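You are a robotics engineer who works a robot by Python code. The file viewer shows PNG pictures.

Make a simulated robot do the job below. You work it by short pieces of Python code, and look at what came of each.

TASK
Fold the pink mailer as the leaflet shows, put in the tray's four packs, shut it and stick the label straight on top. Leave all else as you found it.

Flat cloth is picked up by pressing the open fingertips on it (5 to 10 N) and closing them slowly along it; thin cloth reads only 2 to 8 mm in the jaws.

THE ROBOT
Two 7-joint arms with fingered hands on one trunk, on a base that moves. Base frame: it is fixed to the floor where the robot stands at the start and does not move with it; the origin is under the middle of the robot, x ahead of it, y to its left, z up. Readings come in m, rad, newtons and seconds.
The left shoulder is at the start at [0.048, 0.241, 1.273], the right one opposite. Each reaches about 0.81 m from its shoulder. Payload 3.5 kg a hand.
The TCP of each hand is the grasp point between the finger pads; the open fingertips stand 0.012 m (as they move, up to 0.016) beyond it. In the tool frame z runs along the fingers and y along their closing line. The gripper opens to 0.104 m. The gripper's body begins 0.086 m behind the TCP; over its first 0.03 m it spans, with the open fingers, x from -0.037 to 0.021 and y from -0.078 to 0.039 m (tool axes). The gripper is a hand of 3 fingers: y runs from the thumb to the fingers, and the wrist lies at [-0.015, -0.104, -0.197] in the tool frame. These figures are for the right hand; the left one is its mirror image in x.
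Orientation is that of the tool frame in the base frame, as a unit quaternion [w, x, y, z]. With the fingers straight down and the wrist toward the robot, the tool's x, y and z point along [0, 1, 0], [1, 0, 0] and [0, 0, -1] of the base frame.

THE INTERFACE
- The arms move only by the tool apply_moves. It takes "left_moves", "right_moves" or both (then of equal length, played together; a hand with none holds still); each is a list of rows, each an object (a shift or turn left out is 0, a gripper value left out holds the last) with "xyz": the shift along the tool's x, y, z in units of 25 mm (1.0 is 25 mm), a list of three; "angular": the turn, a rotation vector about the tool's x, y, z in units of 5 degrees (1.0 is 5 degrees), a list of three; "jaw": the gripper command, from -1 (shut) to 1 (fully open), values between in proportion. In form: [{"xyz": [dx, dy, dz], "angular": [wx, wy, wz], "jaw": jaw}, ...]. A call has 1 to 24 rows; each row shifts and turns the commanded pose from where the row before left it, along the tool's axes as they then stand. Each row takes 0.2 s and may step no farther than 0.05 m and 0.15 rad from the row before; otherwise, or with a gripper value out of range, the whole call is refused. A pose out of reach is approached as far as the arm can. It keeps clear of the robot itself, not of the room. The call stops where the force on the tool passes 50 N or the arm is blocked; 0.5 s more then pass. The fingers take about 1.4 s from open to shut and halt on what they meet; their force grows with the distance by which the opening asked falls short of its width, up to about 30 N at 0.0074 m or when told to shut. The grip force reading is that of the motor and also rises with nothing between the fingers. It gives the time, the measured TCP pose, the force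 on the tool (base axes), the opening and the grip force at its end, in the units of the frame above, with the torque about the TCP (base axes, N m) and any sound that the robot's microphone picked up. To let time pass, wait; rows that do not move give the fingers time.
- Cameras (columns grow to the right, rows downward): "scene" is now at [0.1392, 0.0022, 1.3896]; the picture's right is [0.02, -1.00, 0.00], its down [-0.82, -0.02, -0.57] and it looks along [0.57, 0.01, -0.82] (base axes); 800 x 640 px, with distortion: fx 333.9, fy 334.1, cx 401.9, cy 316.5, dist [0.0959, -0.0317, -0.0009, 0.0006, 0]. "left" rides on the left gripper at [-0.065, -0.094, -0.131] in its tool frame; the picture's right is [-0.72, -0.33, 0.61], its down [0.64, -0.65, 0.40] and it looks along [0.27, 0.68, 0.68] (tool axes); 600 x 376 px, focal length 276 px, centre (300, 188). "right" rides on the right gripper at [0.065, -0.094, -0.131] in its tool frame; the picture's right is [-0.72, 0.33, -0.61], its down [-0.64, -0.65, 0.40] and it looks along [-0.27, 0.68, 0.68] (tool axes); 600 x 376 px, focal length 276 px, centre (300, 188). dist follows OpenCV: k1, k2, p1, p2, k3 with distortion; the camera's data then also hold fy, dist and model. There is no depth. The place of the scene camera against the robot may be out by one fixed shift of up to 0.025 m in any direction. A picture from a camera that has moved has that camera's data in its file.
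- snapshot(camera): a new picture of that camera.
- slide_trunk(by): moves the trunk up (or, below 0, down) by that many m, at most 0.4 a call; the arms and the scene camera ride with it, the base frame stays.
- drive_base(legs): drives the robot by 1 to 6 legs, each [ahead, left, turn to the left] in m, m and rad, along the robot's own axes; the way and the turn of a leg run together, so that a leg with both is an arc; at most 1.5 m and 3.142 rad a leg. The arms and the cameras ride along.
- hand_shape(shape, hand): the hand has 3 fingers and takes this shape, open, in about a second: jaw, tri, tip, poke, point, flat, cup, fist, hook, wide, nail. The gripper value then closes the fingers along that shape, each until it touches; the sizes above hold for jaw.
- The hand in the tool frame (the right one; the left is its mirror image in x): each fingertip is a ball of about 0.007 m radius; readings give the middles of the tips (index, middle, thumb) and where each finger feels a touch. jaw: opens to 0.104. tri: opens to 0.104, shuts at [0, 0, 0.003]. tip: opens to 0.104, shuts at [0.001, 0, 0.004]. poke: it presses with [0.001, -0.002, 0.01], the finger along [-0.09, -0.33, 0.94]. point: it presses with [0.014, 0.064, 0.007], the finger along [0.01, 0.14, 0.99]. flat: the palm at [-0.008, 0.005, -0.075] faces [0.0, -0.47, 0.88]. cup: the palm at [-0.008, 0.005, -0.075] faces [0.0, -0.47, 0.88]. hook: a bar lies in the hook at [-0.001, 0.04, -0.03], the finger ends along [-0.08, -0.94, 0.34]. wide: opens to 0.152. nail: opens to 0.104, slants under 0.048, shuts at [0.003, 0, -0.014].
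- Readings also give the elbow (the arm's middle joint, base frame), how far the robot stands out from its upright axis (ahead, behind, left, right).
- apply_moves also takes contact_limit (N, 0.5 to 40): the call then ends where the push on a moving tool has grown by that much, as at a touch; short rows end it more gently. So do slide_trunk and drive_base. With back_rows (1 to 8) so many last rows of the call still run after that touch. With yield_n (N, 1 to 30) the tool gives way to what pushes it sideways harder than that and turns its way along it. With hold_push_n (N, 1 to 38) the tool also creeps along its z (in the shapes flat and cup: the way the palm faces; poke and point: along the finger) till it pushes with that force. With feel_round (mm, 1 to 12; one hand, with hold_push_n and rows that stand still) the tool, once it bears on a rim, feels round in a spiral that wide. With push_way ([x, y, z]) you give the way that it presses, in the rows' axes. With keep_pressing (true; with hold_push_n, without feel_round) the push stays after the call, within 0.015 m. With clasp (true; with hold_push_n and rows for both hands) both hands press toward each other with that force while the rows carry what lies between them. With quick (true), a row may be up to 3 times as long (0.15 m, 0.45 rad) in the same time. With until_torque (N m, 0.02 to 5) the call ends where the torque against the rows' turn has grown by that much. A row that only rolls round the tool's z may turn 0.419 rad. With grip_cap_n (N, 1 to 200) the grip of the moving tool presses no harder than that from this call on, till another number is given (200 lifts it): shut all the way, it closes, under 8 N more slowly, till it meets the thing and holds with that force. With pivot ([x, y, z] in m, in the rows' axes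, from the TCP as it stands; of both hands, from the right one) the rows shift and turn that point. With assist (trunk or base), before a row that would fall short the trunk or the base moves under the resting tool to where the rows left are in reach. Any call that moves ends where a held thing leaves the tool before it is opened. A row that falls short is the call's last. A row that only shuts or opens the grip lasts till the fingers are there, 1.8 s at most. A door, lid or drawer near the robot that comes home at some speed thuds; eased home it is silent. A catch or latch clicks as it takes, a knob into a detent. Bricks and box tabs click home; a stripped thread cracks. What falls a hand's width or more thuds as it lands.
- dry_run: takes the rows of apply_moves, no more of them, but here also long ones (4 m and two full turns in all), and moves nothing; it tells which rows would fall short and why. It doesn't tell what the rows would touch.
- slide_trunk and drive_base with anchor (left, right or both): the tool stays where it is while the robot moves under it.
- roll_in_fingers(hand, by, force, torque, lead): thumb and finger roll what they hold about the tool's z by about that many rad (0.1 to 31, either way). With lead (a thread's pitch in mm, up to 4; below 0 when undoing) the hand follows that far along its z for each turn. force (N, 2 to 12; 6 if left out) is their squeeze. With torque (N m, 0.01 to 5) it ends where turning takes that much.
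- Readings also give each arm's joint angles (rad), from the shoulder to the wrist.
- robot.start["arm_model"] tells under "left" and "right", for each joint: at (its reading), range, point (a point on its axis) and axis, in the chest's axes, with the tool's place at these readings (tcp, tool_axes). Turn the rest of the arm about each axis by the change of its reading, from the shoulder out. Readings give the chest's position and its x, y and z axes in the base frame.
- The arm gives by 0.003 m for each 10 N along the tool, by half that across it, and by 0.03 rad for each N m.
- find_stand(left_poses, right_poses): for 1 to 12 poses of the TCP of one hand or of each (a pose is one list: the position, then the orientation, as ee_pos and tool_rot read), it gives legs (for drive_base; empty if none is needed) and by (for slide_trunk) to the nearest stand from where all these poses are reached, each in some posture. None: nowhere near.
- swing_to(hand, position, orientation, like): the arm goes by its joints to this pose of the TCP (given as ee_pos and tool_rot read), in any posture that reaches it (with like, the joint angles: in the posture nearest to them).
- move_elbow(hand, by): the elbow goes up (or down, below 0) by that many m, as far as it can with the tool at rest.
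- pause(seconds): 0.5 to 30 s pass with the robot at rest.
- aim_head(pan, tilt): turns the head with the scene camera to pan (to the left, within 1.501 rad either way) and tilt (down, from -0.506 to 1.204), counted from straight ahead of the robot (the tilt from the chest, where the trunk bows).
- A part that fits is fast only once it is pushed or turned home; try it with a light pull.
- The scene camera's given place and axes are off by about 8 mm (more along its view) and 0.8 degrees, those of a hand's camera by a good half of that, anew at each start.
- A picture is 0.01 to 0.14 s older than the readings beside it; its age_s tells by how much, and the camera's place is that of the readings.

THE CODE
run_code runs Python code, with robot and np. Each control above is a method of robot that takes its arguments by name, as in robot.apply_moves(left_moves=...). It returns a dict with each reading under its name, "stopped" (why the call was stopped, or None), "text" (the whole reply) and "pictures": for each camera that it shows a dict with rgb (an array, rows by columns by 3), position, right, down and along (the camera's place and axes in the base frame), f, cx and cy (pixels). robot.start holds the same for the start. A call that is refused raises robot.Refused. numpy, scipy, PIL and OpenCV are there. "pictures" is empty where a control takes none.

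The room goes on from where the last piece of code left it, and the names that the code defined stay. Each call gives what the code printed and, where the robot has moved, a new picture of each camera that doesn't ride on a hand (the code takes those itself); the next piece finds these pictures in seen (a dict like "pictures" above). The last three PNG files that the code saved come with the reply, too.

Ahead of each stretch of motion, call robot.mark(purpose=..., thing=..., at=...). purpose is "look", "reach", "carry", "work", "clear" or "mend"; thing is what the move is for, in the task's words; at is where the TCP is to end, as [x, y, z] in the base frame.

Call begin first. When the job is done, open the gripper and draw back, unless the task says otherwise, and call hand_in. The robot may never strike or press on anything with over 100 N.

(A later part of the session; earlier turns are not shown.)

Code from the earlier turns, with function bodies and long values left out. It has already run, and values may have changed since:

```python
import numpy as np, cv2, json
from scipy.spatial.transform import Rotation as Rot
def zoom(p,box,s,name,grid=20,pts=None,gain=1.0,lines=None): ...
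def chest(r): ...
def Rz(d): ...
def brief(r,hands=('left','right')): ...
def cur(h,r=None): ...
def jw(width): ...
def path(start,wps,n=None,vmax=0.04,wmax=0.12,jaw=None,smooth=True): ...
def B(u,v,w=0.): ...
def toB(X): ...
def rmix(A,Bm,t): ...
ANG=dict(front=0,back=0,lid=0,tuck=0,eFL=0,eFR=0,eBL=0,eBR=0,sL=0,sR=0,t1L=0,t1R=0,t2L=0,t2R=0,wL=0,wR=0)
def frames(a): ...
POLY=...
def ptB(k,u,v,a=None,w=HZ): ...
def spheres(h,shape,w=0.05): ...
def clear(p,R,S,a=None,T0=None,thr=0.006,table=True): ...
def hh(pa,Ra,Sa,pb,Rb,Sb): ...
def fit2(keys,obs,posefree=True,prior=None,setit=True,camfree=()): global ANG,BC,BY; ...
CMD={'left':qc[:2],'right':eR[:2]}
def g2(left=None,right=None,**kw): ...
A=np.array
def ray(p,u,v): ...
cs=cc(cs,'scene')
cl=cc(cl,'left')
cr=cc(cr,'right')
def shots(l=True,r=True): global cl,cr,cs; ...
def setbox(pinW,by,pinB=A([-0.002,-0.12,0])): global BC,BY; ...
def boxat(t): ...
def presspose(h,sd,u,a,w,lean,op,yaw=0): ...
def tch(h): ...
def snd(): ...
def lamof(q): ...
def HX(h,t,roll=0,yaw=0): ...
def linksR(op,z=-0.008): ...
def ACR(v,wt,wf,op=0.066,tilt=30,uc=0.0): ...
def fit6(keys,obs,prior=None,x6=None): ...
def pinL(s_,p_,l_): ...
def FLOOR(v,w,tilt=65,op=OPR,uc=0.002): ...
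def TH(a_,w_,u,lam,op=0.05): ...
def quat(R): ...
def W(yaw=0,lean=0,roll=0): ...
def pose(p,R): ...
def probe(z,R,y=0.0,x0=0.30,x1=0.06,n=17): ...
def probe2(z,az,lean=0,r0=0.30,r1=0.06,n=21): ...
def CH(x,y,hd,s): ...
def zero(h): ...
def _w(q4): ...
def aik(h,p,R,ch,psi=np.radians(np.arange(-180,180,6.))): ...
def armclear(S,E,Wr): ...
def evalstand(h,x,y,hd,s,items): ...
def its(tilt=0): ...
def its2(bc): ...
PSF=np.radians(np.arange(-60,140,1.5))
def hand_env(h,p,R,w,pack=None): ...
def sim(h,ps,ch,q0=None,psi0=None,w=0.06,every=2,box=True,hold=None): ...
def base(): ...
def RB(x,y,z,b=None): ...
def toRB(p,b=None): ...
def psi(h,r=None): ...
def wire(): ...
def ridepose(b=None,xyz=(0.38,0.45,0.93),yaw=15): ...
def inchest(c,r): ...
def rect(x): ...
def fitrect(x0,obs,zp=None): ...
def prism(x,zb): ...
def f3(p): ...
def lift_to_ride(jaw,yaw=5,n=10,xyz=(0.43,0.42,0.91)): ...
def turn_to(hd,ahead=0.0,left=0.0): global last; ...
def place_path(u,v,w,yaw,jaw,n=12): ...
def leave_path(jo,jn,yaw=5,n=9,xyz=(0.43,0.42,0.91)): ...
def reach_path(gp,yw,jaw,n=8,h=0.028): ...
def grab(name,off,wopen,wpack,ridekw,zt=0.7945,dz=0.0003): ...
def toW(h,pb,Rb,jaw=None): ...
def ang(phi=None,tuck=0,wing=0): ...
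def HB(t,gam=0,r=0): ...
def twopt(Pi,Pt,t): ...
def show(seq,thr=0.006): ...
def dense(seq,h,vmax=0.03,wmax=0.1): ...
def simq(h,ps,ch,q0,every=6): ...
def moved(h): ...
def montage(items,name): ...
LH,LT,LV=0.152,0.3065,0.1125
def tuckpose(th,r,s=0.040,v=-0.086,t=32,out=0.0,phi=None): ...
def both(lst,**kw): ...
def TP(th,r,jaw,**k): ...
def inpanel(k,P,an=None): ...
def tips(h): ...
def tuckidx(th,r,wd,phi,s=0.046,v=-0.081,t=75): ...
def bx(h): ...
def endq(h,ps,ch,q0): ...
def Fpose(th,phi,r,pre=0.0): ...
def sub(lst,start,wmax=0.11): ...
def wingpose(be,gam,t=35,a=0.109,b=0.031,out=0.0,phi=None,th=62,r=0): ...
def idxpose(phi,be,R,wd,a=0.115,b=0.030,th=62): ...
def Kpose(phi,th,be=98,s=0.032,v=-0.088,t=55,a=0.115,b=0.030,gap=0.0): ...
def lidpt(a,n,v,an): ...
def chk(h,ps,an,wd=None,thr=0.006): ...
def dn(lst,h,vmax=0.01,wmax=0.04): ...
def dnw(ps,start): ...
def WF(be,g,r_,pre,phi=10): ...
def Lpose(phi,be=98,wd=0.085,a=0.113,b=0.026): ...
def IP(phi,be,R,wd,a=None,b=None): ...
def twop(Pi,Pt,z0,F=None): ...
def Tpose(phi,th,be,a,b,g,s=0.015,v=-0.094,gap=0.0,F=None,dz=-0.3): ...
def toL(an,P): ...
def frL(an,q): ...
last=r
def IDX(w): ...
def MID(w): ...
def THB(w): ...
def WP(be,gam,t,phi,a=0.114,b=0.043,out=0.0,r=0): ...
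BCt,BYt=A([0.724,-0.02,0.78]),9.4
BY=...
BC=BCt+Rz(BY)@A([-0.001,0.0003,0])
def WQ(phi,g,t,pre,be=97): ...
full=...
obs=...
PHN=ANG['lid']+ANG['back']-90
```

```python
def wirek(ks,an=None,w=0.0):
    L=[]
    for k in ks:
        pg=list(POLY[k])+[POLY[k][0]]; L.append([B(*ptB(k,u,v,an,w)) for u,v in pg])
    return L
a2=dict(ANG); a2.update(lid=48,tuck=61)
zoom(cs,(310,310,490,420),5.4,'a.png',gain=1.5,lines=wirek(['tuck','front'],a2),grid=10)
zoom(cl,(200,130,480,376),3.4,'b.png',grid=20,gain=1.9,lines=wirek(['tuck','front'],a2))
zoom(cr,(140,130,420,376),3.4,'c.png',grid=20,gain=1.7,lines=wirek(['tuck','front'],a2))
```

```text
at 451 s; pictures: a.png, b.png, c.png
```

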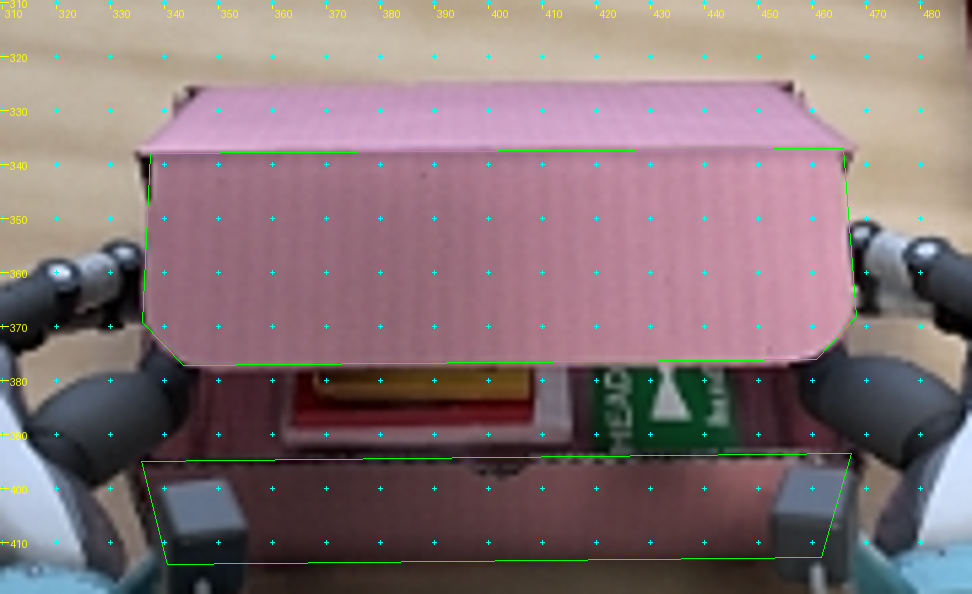

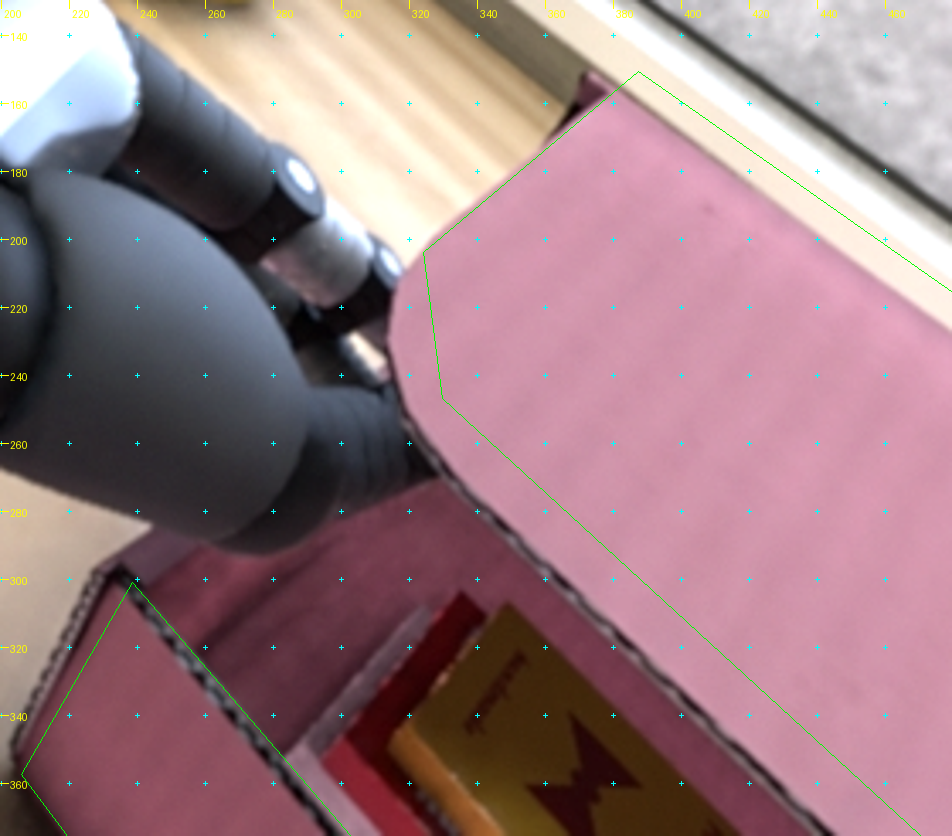

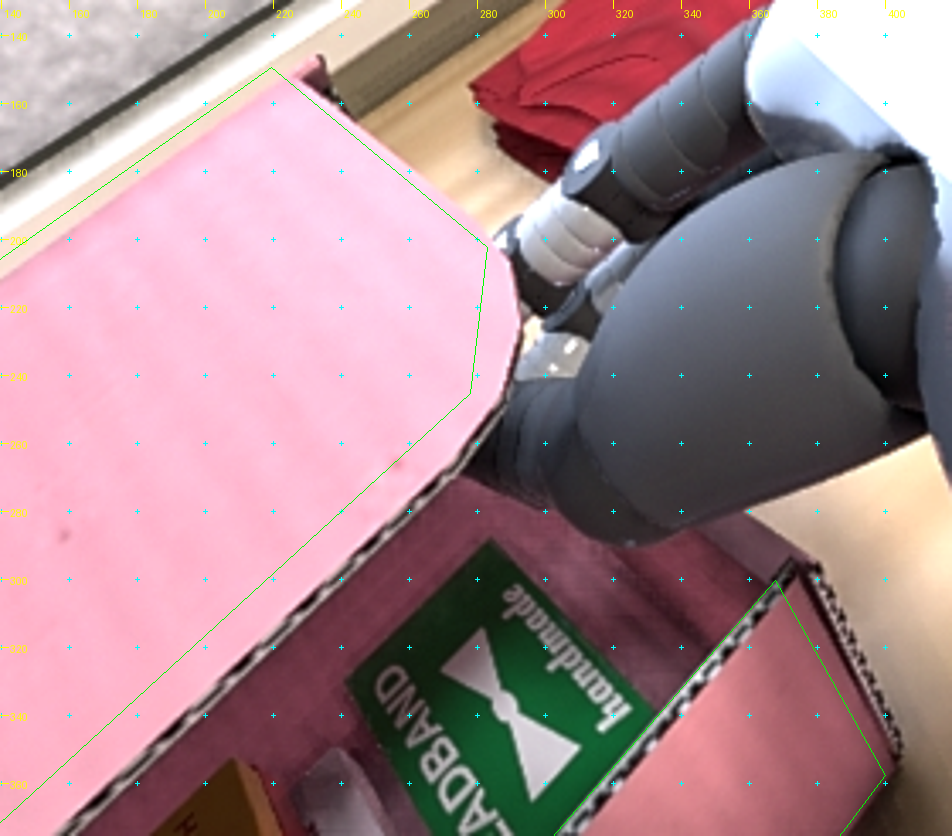

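```python
ANG.update(lid=49,tuck=64,wL=90,wR=90)
def Gpose(phi,t=55,a=0.092,v=-0.04,gapf=0.001,gapt=0.0,wd=None,dw=0.017,th=64):
    an=ang(phi,th,90); Pi=ptB('back',LH-dw,v-0.010,an,-0.0062-gapf); Pt=ptB('lid',LH+a,v,an,-0.007-gapt)
    d=Pi-Pt; n=np.cross(d,[0,1.,0]); n/=np.linalg.norm(n); n*=np.sign(n[2])
    z0=np.cos(np.radians(t))*A([0,1.,0])-np.sin(np.radians(t))*n
    p,R,w=twop(Pi,Pt,z0,MID); return p,R,w,an
sq=[]
for f in(49,58,72,89):
    p,R,w,an=Gpose(f); sq.append((f,p,R,w,an)); x=toW('left',p,R); print(f,p.round(3),round(w,4),'y',R[:,1].round(2),'z',R[:,2].round(2),clear(x[0],x[1],spheres('left','jaw',w),an,thr=0.008))
pG,RG,wG,anG=Gpose(49,gapf=0.002,gapt=0.0)
pl,Rl,_=WP(90.5,57,24,48.5,a=0.109,b=0.046); prr,Rrr,_=WP(90.5,70,20,48.5,a=0.107,b=0.046)
print('now',bx('left')[0].round(4),bx('right')[0].round(4),'to',pl.round(4),prr.round(4))
wl=[(pl+A([-0.028,-0.004,0.0]),Rl,0),(pl+A([-0.042,-0.045,0.010]),HB(28,50),0),(A([-0.055,-0.185,0.155]),HB(36,32,-10),0),(A([0.005,-0.165,0.19]),rmix(HB(36,32,-10),RG,0.55),0),(pG-RG[:,2]*0.065+A([0,0,0.012]),RG,0),(pG-RG[:,2]*0.02,RG,0)]
ps=path(toW('left',pl,Rl),[toW('left',*x) for x in wl],n=22,jaw=jw(0.022))
for i in range(9,22): ps[i][2]=jw(min(wG,0.022+0.012*(i-8)))
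an=ang(48,64,90); chk('left',ps,an,thr=0.008)
print('max step',max(np.linalg.norm(Rot.from_matrix(a[1].T@b[1]).as_rotvec()) for a,b in zip(ps[:-1],ps[1:])),max(np.linalg.norm(a[0]-b[0]) for a,b in zip(ps[:-1],ps[1:])))
q=simq('left',dnw([toW('left',pl,Rl)]+ps+[toW('left',*x[1:3]) for x in sq],CMD['left']),chest(last),last['left_joint angles'],10)
xr=toW('right',prr,Rrr); print([hh(x[0],x[1],spheres('left','jaw',0.05),xr[0],xr[1],spheres('right','jaw',0.003)) for x in [toW('left',pl,Rl)]+ps[::3]])
print(clear(xr[0],xr[1],spheres('right','jaw',0.003),ang(48.5,64,90),thr=0.01))
```

```text
49 [ 0.059 -0.042  0.103] 0.096 y [ 0.7  -0.01 -0.72] z [-0.58  0.57 -0.58] back:m0_[2] lid:t0_[-0]
58 [ 0.054 -0.042  0.099] 0.0951 y [ 0.78 -0.01 -0.62] z [-0.5   0.57 -0.65] back:m0_[2] lid:t0_[-0]
72 [ 0.047 -0.042  0.09 ] 0.0929 y [ 0.9  -0.01 -0.44] z [-0.36  0.57 -0.74] back:m0_[2] lid:t0_[-0]
89 [ 0.042 -0.042  0.077] 0.0892 y [ 0.98 -0.01 -0.2 ] z [-0.16  0.57 -0.81] back:m0_[2] lid:t0_[-0]
now [-0.0343 -0.1063  0.1139] [-0.0325 -0.1044  0.1139] to [-0.0337 -0.1143  0.1145] [-0.0326 -0.1137  0.1129]
left 0 [-0.048  0.116  0.114] wL:t0+[7]
max step 0.08362361148235345 0.027874537160784394
0 [-0.03  0.11  0.11] d0.39 psi45 [ 0.29  0.51 -1.11  1.87 -0.83 -1.2   2.82] j0.05 el [0.29 0.28 1.01] arm565 
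10 [-0.07  0.16  0.13] d0.34 psi63 [ 0.27  0.81 -1.12  2.12 -0.67 -1.11  2.77] j0.04 el [0.26 0.36 1.05] arm645 
20 [-0.06  0.18  0.15] d0.32 psi78 [ 0.46  1.02 -1.11  2.2  -0.17 -0.91  2.5 ] j0.05 el [0.28 0.4  1.11] arm697 
30 [-0.04  0.18  0.17] d0.34 psi83 [ 0.79  1.06 -1.19  2.09  0.5  -0.79  2.06] j0.07 el [0.31 0.42 1.15] arm720 
40 [-0.    0.17  0.19] d0.40 psi83 [ 1.1   0.95 -1.3   1.81  1.17 -0.86  1.52] j0.06 el [0.37 0.4  1.18] arm730 
50 [0.05 0.12 0.17] d0.51 psi83 [ 1.29  0.58 -1.41  1.21  1.62 -1.03  1.03] j0.08 el [0.46 0.33 1.18] arm706 
56 NO d=0.586
57 NO d=0.592
58 NO d=0.599
59 NO d=0.606
60 NO d=0.604
61 NO d=0.602
62 NO d=0.600
63 NO d=0.599
64 NO d=0.597
65 NO d=0.596
66 NO d=0.594
67 NO d=0.593
68 NO d=0.586
70 [0.06 0.04 0.1 ] d0.57 psi77 [ 1.22  0.13 -1.38  0.58  1.67 -1.08  0.67] j0.15 el [0.51 0.2  1.15] arm628 
80 [0.05 0.04 0.08] d0.51 psi78 [ 1.1   0.41 -1.41  1.19  1.22 -0.73  1.05] j0.06 el [0.47 0.28 1.13] arm610 
84 [0.04 0.04 0.08] d0.49 psi78 [ 1.04  0.46 -1.43  1.31  0.95 -0.62  1.22] j0.07 el [0.45 0.29 1.11] arm606 
min clearance 0.377
['cam-cam 98', 'cam-cam 101', 'cam-cam 169', 'cam-cam 206', 't0-cam 219', 't0-cam 224', 't0-cam 229', 't0-t0 209', 't0-t0 162']
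tuck:t7+[7] wR:i0_[-1]
at 451 s; pictures: none, as the robot has not moved
```

```python
from scipy.optimize import brentq
def Gpose(phi,t=40,g=20,wd=0.092,vf=-0.055,hf=0.060,gapf=0.001,gapt=0.0,th=64):
    an=ang(phi,th,90); Mb=frames(an)['back']; Ml=frames(an)['lid']
    def place(r):
        R=HB(t,g,r); F=min((IDX(wd),MID(wd)),key=lambda f:(R@f)[0])
        Pi=ptB('back',LH-(0.0755-hf),vf,an,-0.0062-gapf); p=Pi-R@F
        return p,R,Ml[:3,:3].T@(p+R@THB(wd)-Ml[:3,3])
    r=brentq(lambda r:place(r)[2][2]+0.007+gapt,-75,5); p,R,q=place(r); return p,R,wd,an,r,q[0]-LH,q[1]
for t,g in[(40,20),(40,30),(50,25),(30,20)]:
    print('t,g',t,g)
    for f in(49,58,72,89):
        p,R,w,an,r_,a_,v_=Gpose(f,t,g); x=toW('left',p,R)
        Q,E,Wr,S,d=aik('left',x[0],x[1],chest(last),PSF)
        s=''
        if Q is not None and len(Q):
            ok=(Q[:,5]<-0.05)&(np.abs(Q[:,4])<2.2); Qk=Q[ok]; k=np.abs(np.degrees(Qk[:,7])-70).argmin(); s=str(Qk[k,:7].round(2))
        print('  ',f,p.round(3),'r%.0f a%.3f v%.3f d%.3f'%(r_,a_,v_,d),s,clear(x[0],x[1],spheres('left','jaw',w),an,thr=0.008))
```

```text
t,g 40 20
   49 [ 0.064 -0.033  0.101] r-45 a0.081 v-0.013 d0.539 [ 1.13  0.27 -1.28  0.98  1.28 -1.01  1.43] back:m0_[1] lid:t0_[-0]
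   58 [ 0.059 -0.033  0.097] r-37 a0.081 v-0.013 d0.516 [ 1.07  0.35 -1.29  1.17  1.1  -0.92  1.55] back:m0_[2] lid:t0_[-0]
   72 [ 0.051 -0.033  0.09 ] r-25 a0.083 v-0.013 d0.487 [ 0.97  0.43 -1.3   1.36  0.78 -0.78  1.75] back:m4_[-1] lid:t0_[-0]
   89 [ 0.045 -0.033  0.079] r-10 a0.087 v-0.013 d0.469 [ 0.86  0.48 -1.34  1.47  0.26 -0.64  2.06] back:m4_[-6] lid:m5_[-4]
t,g 40 30
   49 [ 0.067 -0.026  0.098] r-45 a0.072 v0.004 d0.536 [ 1.14  0.21 -1.31  1.01  1.09 -1.1   1.69] back:m0_[1] lid:t0_[-0]
   58 [ 0.062 -0.026  0.094] r-38 a0.072 v0.004 d0.512 [ 1.09  0.29 -1.32  1.19  0.92 -1.03  1.83] back:m4_[0] lid:t0_[-0]
   72 [ 0.056 -0.026  0.088] r-26 a0.074 v0.004 d0.484 [ 1.    0.37 -1.35  1.38  0.6  -0.94  2.03] back:m4_[-3] lid:m4_[-2]
   89 [ 0.05  -0.026  0.079] r-11 a0.077 v0.004 d0.467 [ 0.89  0.41 -1.4   1.49  0.13 -0.85  2.31] back:m4_[-7] lid:m4_[-6]
t,g 50 25
   49 [ 0.066 -0.028  0.098] r-46 a0.076 v-0.003 d0.563 [ 1.21  0.09 -1.31  0.72  1.24 -1.18  1.35] back:m0_[1] lid:t0_[-0]
   58 [ 0.061 -0.028  0.095] r-38 a0.076 v-0.003 d0.536 [ 1.15  0.21 -1.31  1.01  1.08 -1.11  1.52] back:m0_[2] lid:t0_[-0]
   72 [ 0.054 -0.028  0.088] r-26 a0.078 v-0.003 d0.501 [ 1.06  0.32 -1.33  1.28  0.79 -1.01  1.74] back:m3_[1] lid:t0_[-0]
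   89 [ 0.048 -0.028  0.078] r-11 a0.082 v-0.003 d0.472 [ 0.95  0.39 -1.38  1.45  0.35 -0.91  2.  ] back:m4_[-3] lid:m4_[-3]
t,g 30 20
   49 [ 0.063 -0.035  0.101] r-44 a0.081 v-0.014 d0.518 [ 1.05  0.38 -1.27  1.15  1.21 -0.85  1.59] back:m4_[1] lid:t0_[-0]
   58 [ 0.058 -0.035  0.097] r-37 a0.082 v-0.014 d0.499 [ 0.99  0.43 -1.28  1.28  1.02 -0.75  1.7 ] back:m5_[-1] lid:m5_[-0]
   72 [ 0.051 -0.035  0.09 ] r-25 a0.084 v-0.014 d0.479 [ 0.89  0.49 -1.29  1.41  0.66 -0.6   1.91] back:m5_[-4] lid:m5_[-4]
   89 [ 0.044 -0.035  0.079] r-10 a0.087 v-0.014 d0.474 [ 0.78  0.5  -1.32  1.44 -0.   -0.45  2.34] back:m4_[-7] lid:m5_[-9]
at 451 s; pictures: none, as the robot has not moved
```

```python
pG,RG,wG,anG=Gpose(48,45,18,vf=-0.045,gapf=0.002)[:4]
pH=pG+A([0.028,-0.03,0.045])
wl=[(pl+A([-0.028,-0.004,0.0]),Rl,0),(pl+A([-0.042,-0.045,0.010]),HB(28,50),0),(A([-0.05,-0.185,0.16]),HB(36,34,-12),0),(A([0.02,-0.15,0.19]),rmix(HB(36,34,-12),RG,0.65),0),(pH,RG,0)]
ps=path(toW('left',pl,Rl),[toW('left',*x) for x in wl],n=16,jaw=jw(0.022))
for i in range(6,16): ps[i][2]=jw(min(wG,0.022+0.012*(i-5)))
an=ang(48,64,90); chk('left',ps,an,thr=0.012)
a_l=path(CMD['left'],[toW('left',pl,Rl)],n=4,jaw=-1); a_r=path(CMD['right'],[toW('right',prr,Rrr)],n=4,jaw=-1)
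psl=a_l+[[a_l[-1][0],a_l[-1][1],jw(0.022)]]*2+ps; psr=a_r+[a_r[-1]]*(len(psl)-4)
print(len(psl),'max step',max(np.linalg.norm(Rot.from_matrix(a[1].T@b[1]).as_rotvec()) for a,b in zip(ps[:-1],ps[1:])),max(np.linalg.norm(a[0]-b[0]) for a,b in zip(ps[:-1],ps[1:])))
q=simq('left',dnw(psl+[toW('left',pG,RG)],CMD['left']),chest(last),last['left_joint angles'],12)
q=simq('right',dnw(a_r,CMD['right']),chest(last),last['right_joint angles'],3)
r=g2(left=psl,right=psr,dry=True)
```

```text
left 0 [-0.05   0.117  0.114] wL:t0+[7]
22 max step 0.10015109071919895 0.03338369690639962
0 [-0.03  0.11  0.11] d0.40 psi42 [ 0.28  0.47 -1.1   1.85 -0.84 -1.23  2.81] j0.02 el [0.29 0.27 1.  ] arm554 
12 [-0.07  0.15  0.12] d0.34 psi57 [ 0.22  0.75 -1.09  2.08 -0.74 -1.13  2.77] j0.04 el [0.25 0.34 1.04] arm630 
24 [-0.05  0.18  0.16] d0.32 psi78 [ 0.54  1.03 -1.08  2.2   0.07 -0.93  2.35] j0.07 el [0.29 0.41 1.12] arm703 
36 [0.01 0.16 0.18] d0.40 psi79 [ 1.08  0.89 -1.26  1.85  0.98 -0.98  1.82] j0.07 el [0.38 0.39 1.17] arm702 
48 [0.06 0.09 0.16] d0.51 psi79 [ 1.27  0.49 -1.38  1.23  1.38 -1.06  1.45] j0.06 el [0.48 0.31 1.17] arm657 
60 [0.07 0.03 0.11] d0.56 psi78 [ 1.23  0.18 -1.42  0.8   1.48 -1.04  1.27] j0.01 el [0.51 0.22 1.15] arm599 
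61 [0.06 0.02 0.1 ] d0.56 psi78 [ 1.22  0.18 -1.42  0.81  1.47 -1.02  1.28] j0.01 el [0.5  0.22 1.15] arm593 
min clearance 0.357
0 [-0.03 -0.11  0.11] d0.40 psi25 [ 0.08  0.34 -0.83  1.85 -0.96 -1.07  2.68] j0.02 el [ 0.35 -0.4   0.98] arm233 
3 [-0.03 -0.11  0.11] d0.41 psi21 [ 0.07  0.28 -0.83  1.8  -1.06 -1.15  2.76] j0.03 el [ 0.34 -0.39  0.98] arm244 
5 [-0.03 -0.11  0.11] d0.42 psi18 [ 0.07  0.23 -0.83  1.75 -1.12 -1.2   2.81] j0.03 el [ 0.34 -0.37  0.97] arm251 
min clearance 0.157
every row is in reach
left fingertips at the last pose, as now bent (base frame): [[0.814, 0.042, 0.919], [0.799, 0.051, 0.916], [0.798, 0.04, 0.93]]
right fingertips at the last pose, as now bent (base frame): [[0.719, -0.143, 0.895], [0.711, -0.142, 0.879], [0.706, -0.128, 0.89]]
at 451 s; pictures: scene
```

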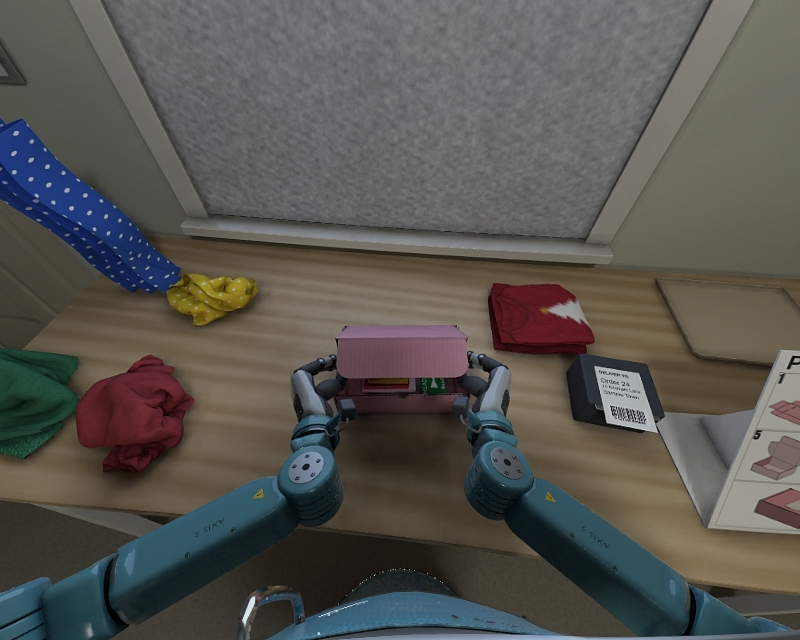

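```python
robot.mark(purpose='work',thing="mailer's lid",at=a_r[-1][0].tolist())
r=g2(left=psl[:6],right=psr[:6])
shots()
zoom(cs,(290,290,510,440),4.4,'a.png',gain=1.5,lines=wirek(['tuck','front','lid']),grid=10)
zoom(cl,(200,130,480,376),3.4,'b.png',grid=20,gain=1.9,lines=wirek(['tuck','front','wL']))
zoom(cr,(140,130,420,376),3.4,'c.png',grid=20,gain=1.7,lines=wirek(['tuck','front','wR']))
```

```text
t 453.3 stopped: None
left [0.6707 0.0864 0.8924] [0.534, 0.175, 0.819, -0.114] F [0.0, -0.5, 0.5] M [-0.01, 0.0, 0.03] w 0.0219 gf 0.1 q [0.229, 0.476, -1.028, 1.859, -0.862, -1.152, 2.786]
right [ 0.7067 -0.1371  0.8923] [-0.142, 0.794, 0.204, 0.555] F [-1.0, -1.8, 3.2] M [0.03, -0.01, -0.06] w 0.0007 gf 9.8 q [0.066, 0.223, -0.824, 1.744, -1.129, -1.189, 2.812]
  * left_mean force [-0.43, -0.09, -0.52]
  * right_mean force [0.28, -1.57, 2.36]
  * right_touch [[0.005, 0.0017, 0.0048], [-0.01, -0.0023, 0.0049], [0.0004, -0.0053, -0.0005]]
  * left joints allow a turn about the tool's z of [5.76, -2.094]
  * right joints allow a turn about the tool's z of [1.396, -6.109]
at 453 s; pictures: scene, a.png, b.png, c.png
```

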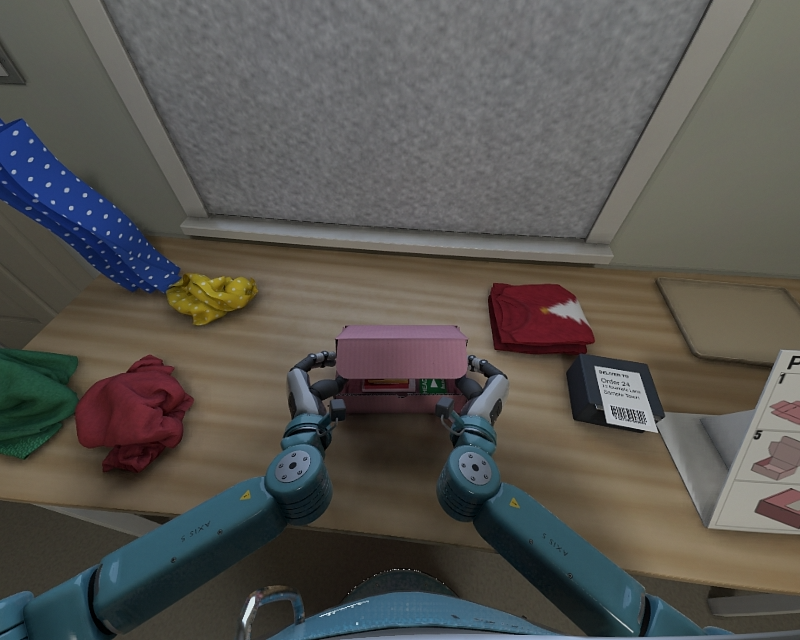

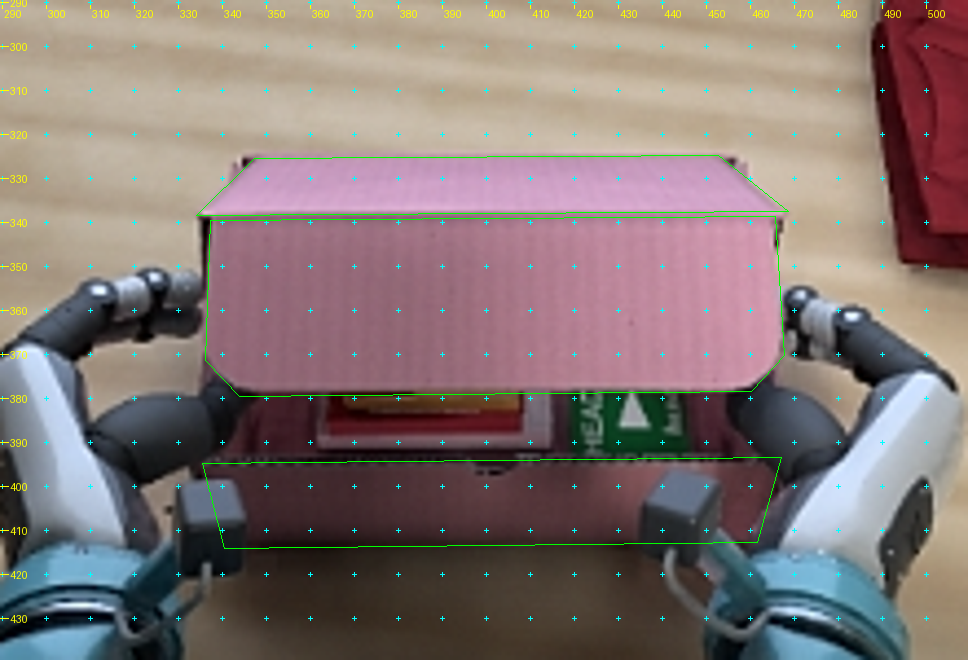

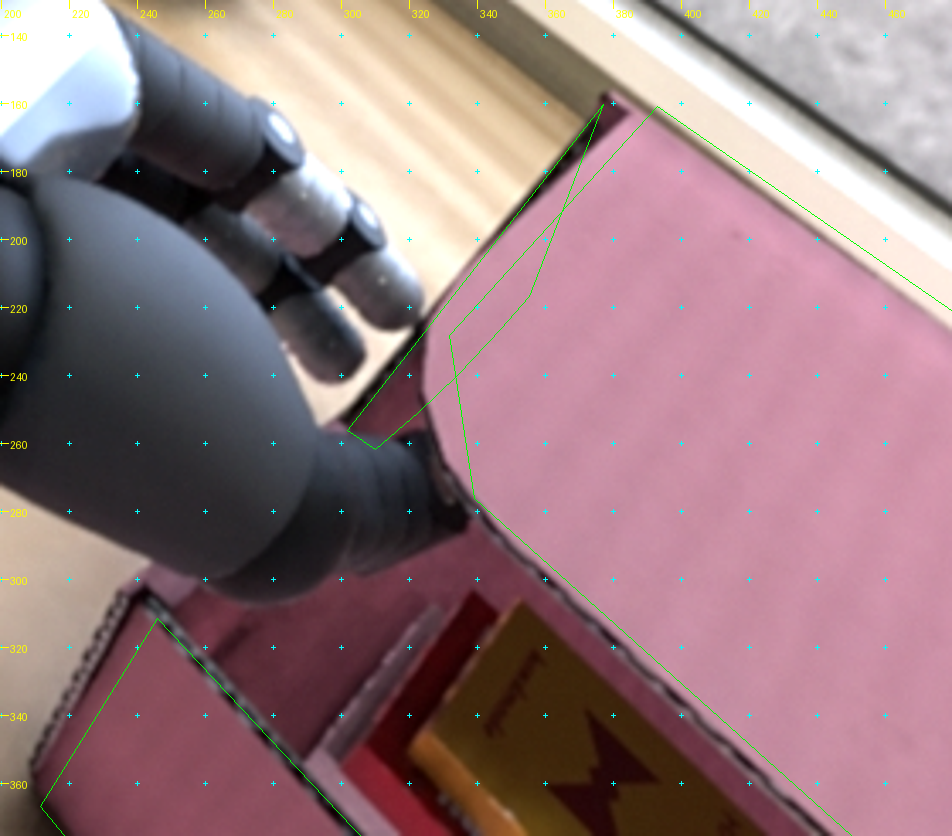

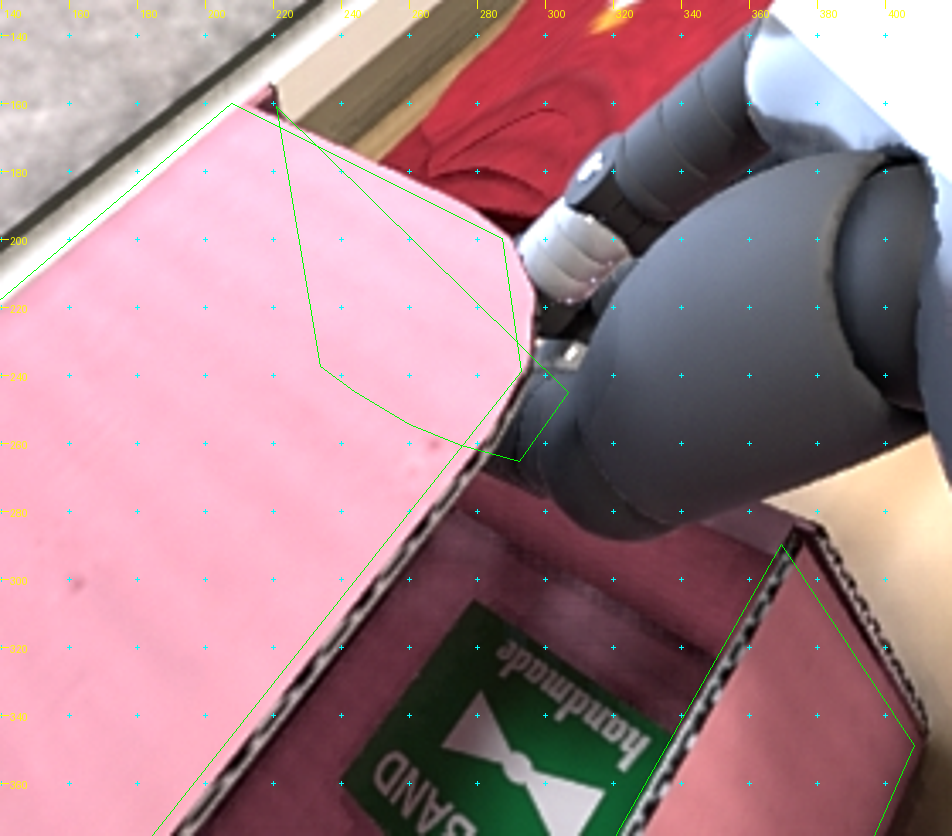

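```python
pG,RG,wG,anG=Gpose(47,42,18,vf=-0.055,gapf=0.002)[:4]
pH=pG+A([0.018,-0.025,0.035])
wl=[(pl+A([-0.028,-0.004,0.0]),Rl,0),(pl+A([-0.042,-0.045,0.010]),HB(28,50),0),(A([-0.05,-0.185,0.16]),HB(36,34,-12),0),(A([0.02,-0.15,0.19]),rmix(HB(36,34,-12),RG,0.65),0),(pH,RG,0)]
ps=path(CMD['left'],[toW('left',*x) for x in wl],n=16,jaw=jw(0.022))
for i in range(6,16): ps[i][2]=jw(min(wG,0.022+0.012*(i-5)))
chk('left',ps,ang(47,64,90),thr=0.012)
robot.mark(purpose='reach',thing="mailer's lid",at=ps[-1][0].tolist())
r=g2(left=ps); brief(last,['right'])
shots()
zoom(cs,(270,250,520,440),3.9,'a.png',gain=1.5,lines=wirek(['tuck','front','lid']),grid=10)
zoom(cl,(0,0,600,376),1.6,'b.png',grid=50,gain=1.3,lines=wirek(['back','lid','wL','sL']))
print(last['left_fingertips'])
```

```text
left 0 [-0.05   0.117  0.114] wL:t0+[7]
t 456.9 stopped: None
left [0.7975 0.0478 0.9185] [0.047, 0.339, 0.836, -0.429] F [0.8, 0.2, -0.5] M [0.01, -0.04, 0.0] w 0.0932 gf 0.0 q [1.173, 0.236, -1.129, 0.84, 1.312, -1.173, 1.222]
  * right_touch [[0.0071, 0.0003, 0.0053], [-0.0112, -0.0024, 0.0049], [0.0002, -0.0053, 0.0009]]
  * left joints allow a turn about the tool's z of [1.222, -0.349]
t 456.9 stopped: None
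right [ 0.7069 -0.1372  0.8918] [-0.142, 0.794, 0.204, 0.555] F [0.8, -2.7, 1.0] M [0.01, 0.06, -0.04] w 0.0007 gf 10.0 q [0.066, 0.223, -0.824, 1.742, -1.127, -1.189, 2.812]
  * right_touch [[0.0071, 0.0003, 0.0053], [-0.0112, -0.0024, 0.0049], [0.0002, -0.0053, 0.0009]]
  * left joints allow a turn about the tool's z of [1.222, -0.349]
[[-0.0057, 0.0531, 0.0045], [0.0106, 0.0525, 0.004], [0.0006, -0.0542, 0.0034]]
at 457 s; pictures: scene, a.png, b.png
```

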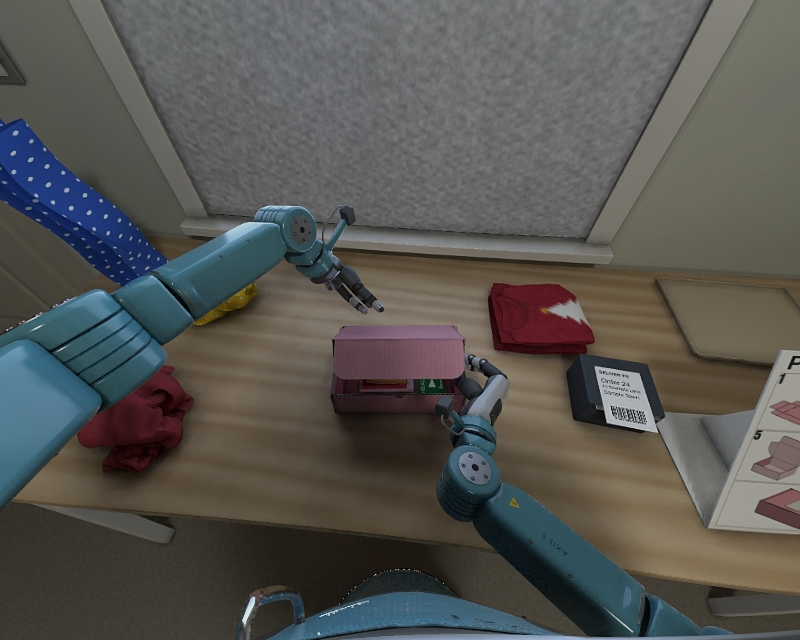

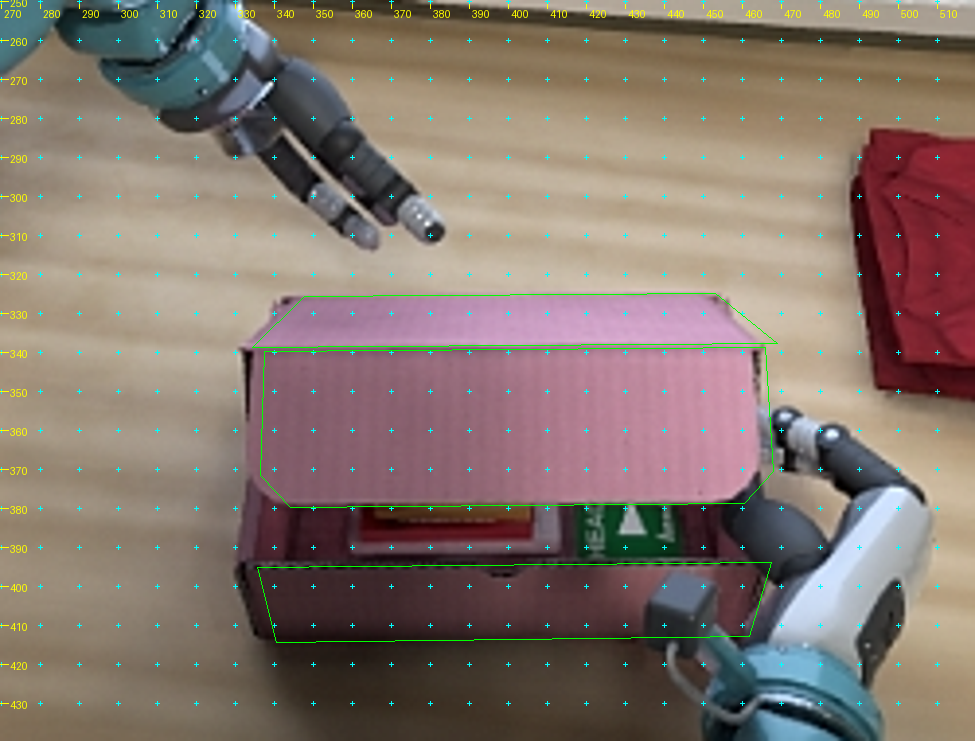

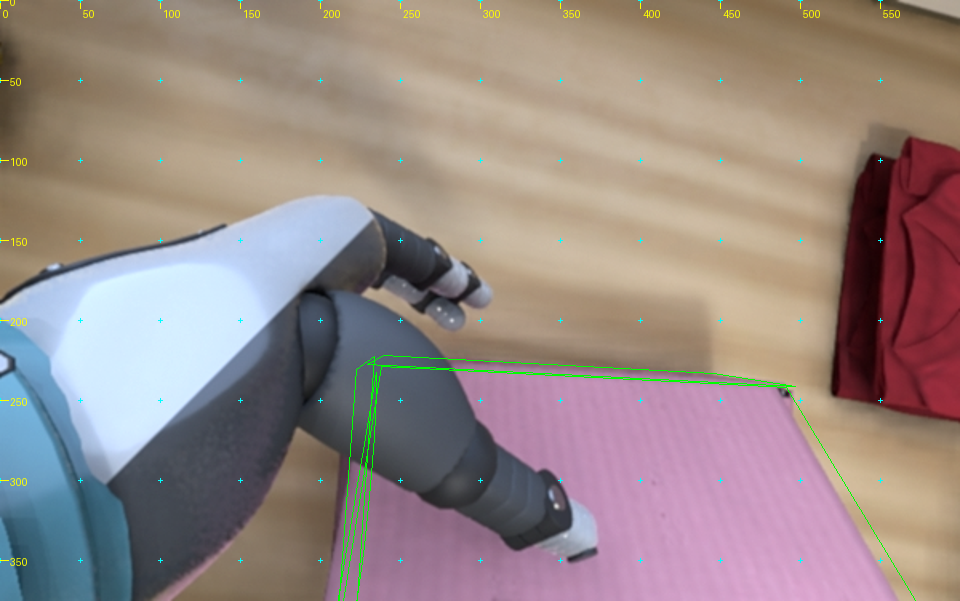

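```python
BC=BC+Rz(BY)@A([-0.0005,0.0055,0]); BY=8.7
zoom(cs,(320,315,380,420),9,'a.png',gain=2.0,grid=10)
zoom(cs,(320,315,380,420),9,'b.png',gain=2.0,lines=wirek(['wL','t1L','front']),grid=10)
zoom(cr,(0,0,600,376),1.6,'c.png',grid=50,gain=1.3,lines=wirek(['tuck','front','wR']))
r=robot.pause(seconds=0.5); last=r; brief(r)
for h,k in(('right','wR'),):
    for T in tips(h): q=inpanel(k,T); print(h,'a %.4f b %.4f n %.4f'%(q[0]-LH,abs(q[1])-LV,q[2]),toB(T).round(4))
```

```text
t 457.5 stopped: None
left [0.7957 0.0485 0.9174] [0.048, 0.338, 0.837, -0.428] F [0.1, -0.3, 0.0] M [-0.02, -0.01, 0.0] w 0.0932 gf 0.2 q [1.171, 0.239, -1.131, 0.848, 1.307, -1.171, 1.23]
right [ 0.7068 -0.1369  0.8919] [-0.142, 0.794, 0.204, 0.555] F [-1.1, -1.1, 0.9] M [0.01, 0.02, -0.03] w 0.0005 gf 9.9 q [0.068, 0.223, -0.824, 1.742, -1.127, -1.189, 2.812]
  * left_mean force [-0.23, 0.49, 0.06]
  * right_mean force [0.15, -1.43, 1.29]
  * right_touch [[0.007, 0.0, 0.0048], [-0.0097, -0.0022, 0.0045], [-0.0002, -0.0045, 0.0015]]
right a 0.1072 b 0.0427 n -0.0052 [-0.0266 -0.1197  0.1169]
right a 0.1004 b 0.0573 n -0.0055 [-0.0315 -0.12    0.1016]
right a 0.1084 b 0.0515 n 0.0050 [-0.0334 -0.1095  0.1113]
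at 458 s; pictures: scene, a.png, b.png, c.png
```

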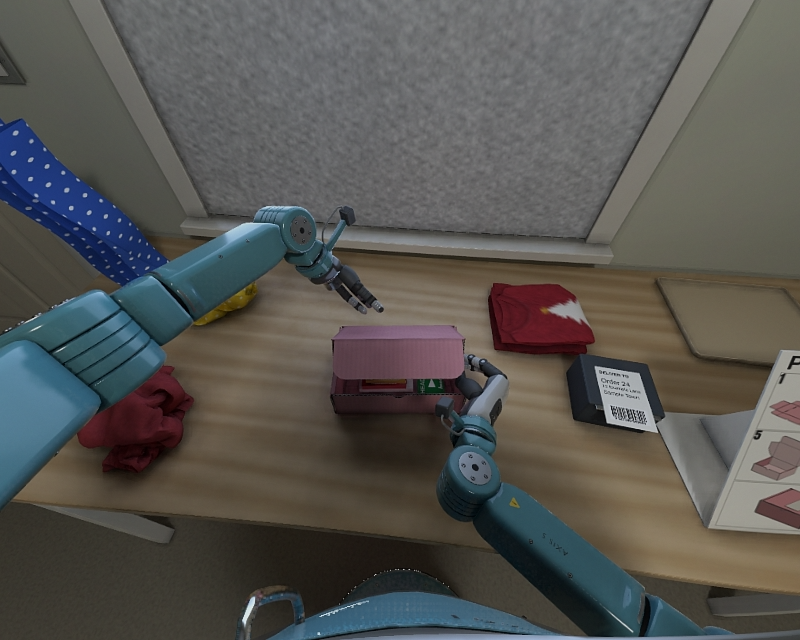

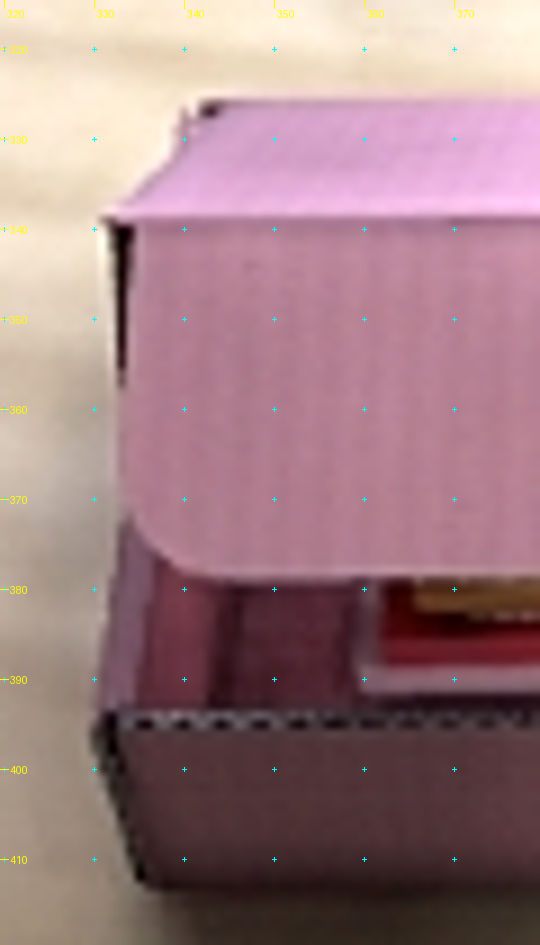

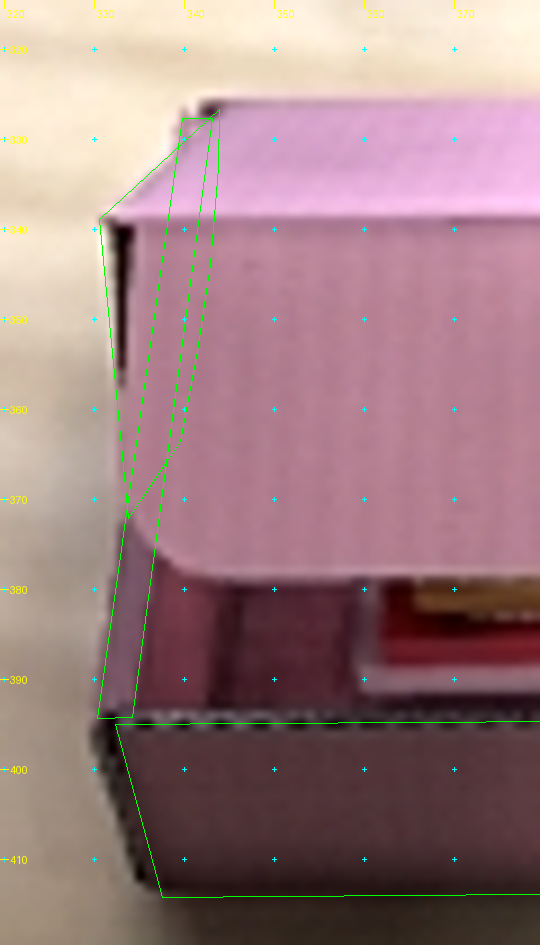

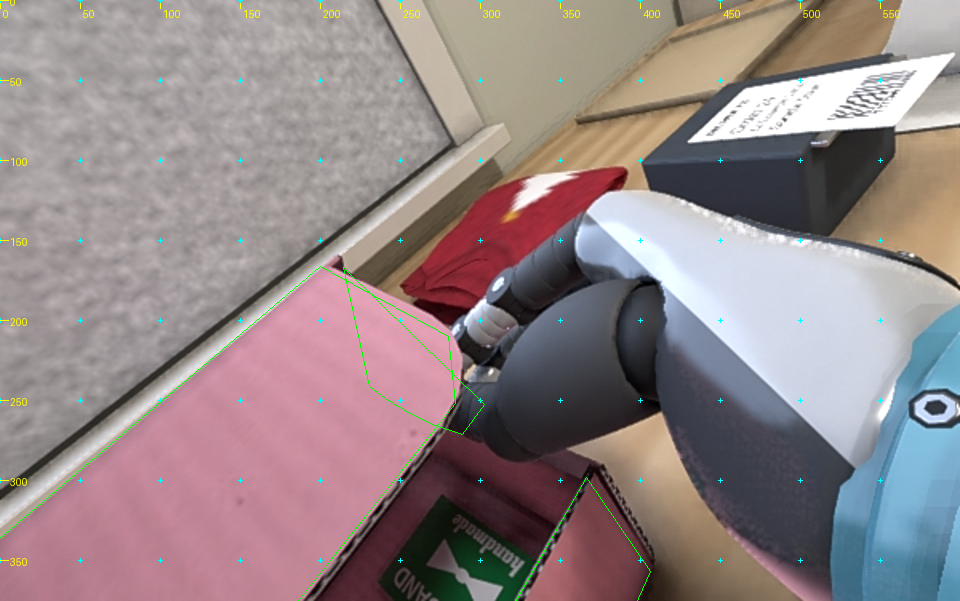

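```python
pG,RG,wG,anG,r_,a_,v_=Gpose(48.5,42,18,vf=-0.05,gapf=0.002); print(pG,r_,a_,v_)
pb,Rb=bx('left')
ps=path(CMD['left'],[toW('left',pG+A([0.008,-0.004,0.006]),RG),toW('left',pG,RG)],n=6,jaw=jw(wG))
chk('left',ps,ang(47,64,90),thr=0.004)
robot.mark(purpose='reach',thing="mailer's lid",at=ps[-1][0].tolist())
r=g2(left=ps+[ps[-1]]*2,contact_limit=4); brief(last,['right'])
shots()
for T in tips('left'): print(toB(T).round(4),inpanel('lid',T).round(4),inpanel('back',T).round(4))
zoom(cs,(270,250,520,440),3.9,'a.png',gain=1.5,lines=wirek(['tuck','front','lid']),grid=10)
zoom(cl,(0,0,600,376),1.6,'b.png',grid=50,gain=1.3,lines=wirek(['back','lid','wL','sL']))
```

```text
[ 0.0642 -0.0298  0.101 ] -44.72690959384572 0.08113027307456194 -0.010703566471845598
left 4 [0.068 0.032 0.104] lid:t0_[2]
left 5 [0.064 0.03  0.101] back:m0_[3] lid:t0_[-2]
t 460.3 stopped: stopped in row 8 (left hand): the force on the tool changed by as much as was asked; the commanded pose now lies on the row's line, as far along as the tool got
left [0.7815 0.0221 0.8823] [0.055, 0.342, 0.837, -0.424] F [1.0, -0.6, 1.5] M [-0.01, 0.06, 0.02] w 0.0929 gf 0.2 q [1.112, 0.229, -1.192, 0.901, 1.276, -1.077, 1.299]
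  * left_mean force [1.51, 1.21, 2.17]
  * left_touch [None, None, [0.0047, -0.0601, 0.0088]]
  * right_mean force [-1.76, -1.42, -0.24]
  * right_touch [[0.0072, -0.0006, 0.005], [-0.0099, -0.0019, 0.0046], [0.0004, -0.0043, 0.0012]]
  * left joints allow a turn about the tool's z of [1.222, -0.349]
  * stopped in row 8 (left hand) the force on the tool changed by as much as was asked; the commanded pose now lies on the row's line, as far along as the tool got
t 460.3 stopped: stopped in row 8 (left hand): the force on the tool changed by as much as was asked; the commanded pose now lies on the row's line, as far along as the tool got
right [ 0.707  -0.1371  0.891 ] [-0.142, 0.794, 0.204, 0.555] F [0.6, -0.3, -0.1] M [-0.01, 0.0, -0.01] w 0.0002 gf 9.5 q [0.065, 0.225, -0.824, 1.745, -1.129, -1.189, 2.812]
  * left_mean force [1.51, 1.21, 2.17]
  * left_touch [None, None, [0.0047, -0.0601, 0.0088]]
  * right_mean force [-1.76, -1.42, -0.24]
  * right_touch [[0.0072, -0.0006, 0.005], [-0.0099, -0.0019, 0.0046], [0.0004, -0.0043, 0.0012]]
  * left joints allow a turn about the tool's z of [1.222, -0.349]
  * stopped in row 8 (left hand) the force on the tool changed by as much as was asked; the commanded pose now lies on the row's line, as far along as the tool got
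[0.1035 0.0379 0.0659] [ 0.1292  0.0379 -0.0064] [ 0.1434  0.0379 -0.0207]
[0.0923 0.0485 0.0604] [0.1337 0.0485 0.0052] [ 0.1375  0.0485 -0.0097]
[0.0268 0.0091 0.1367] [ 0.2336  0.0091 -0.0061] [0.2117 0.0091 0.0583]
at 460 s; pictures: scene, a.png, b.png
```

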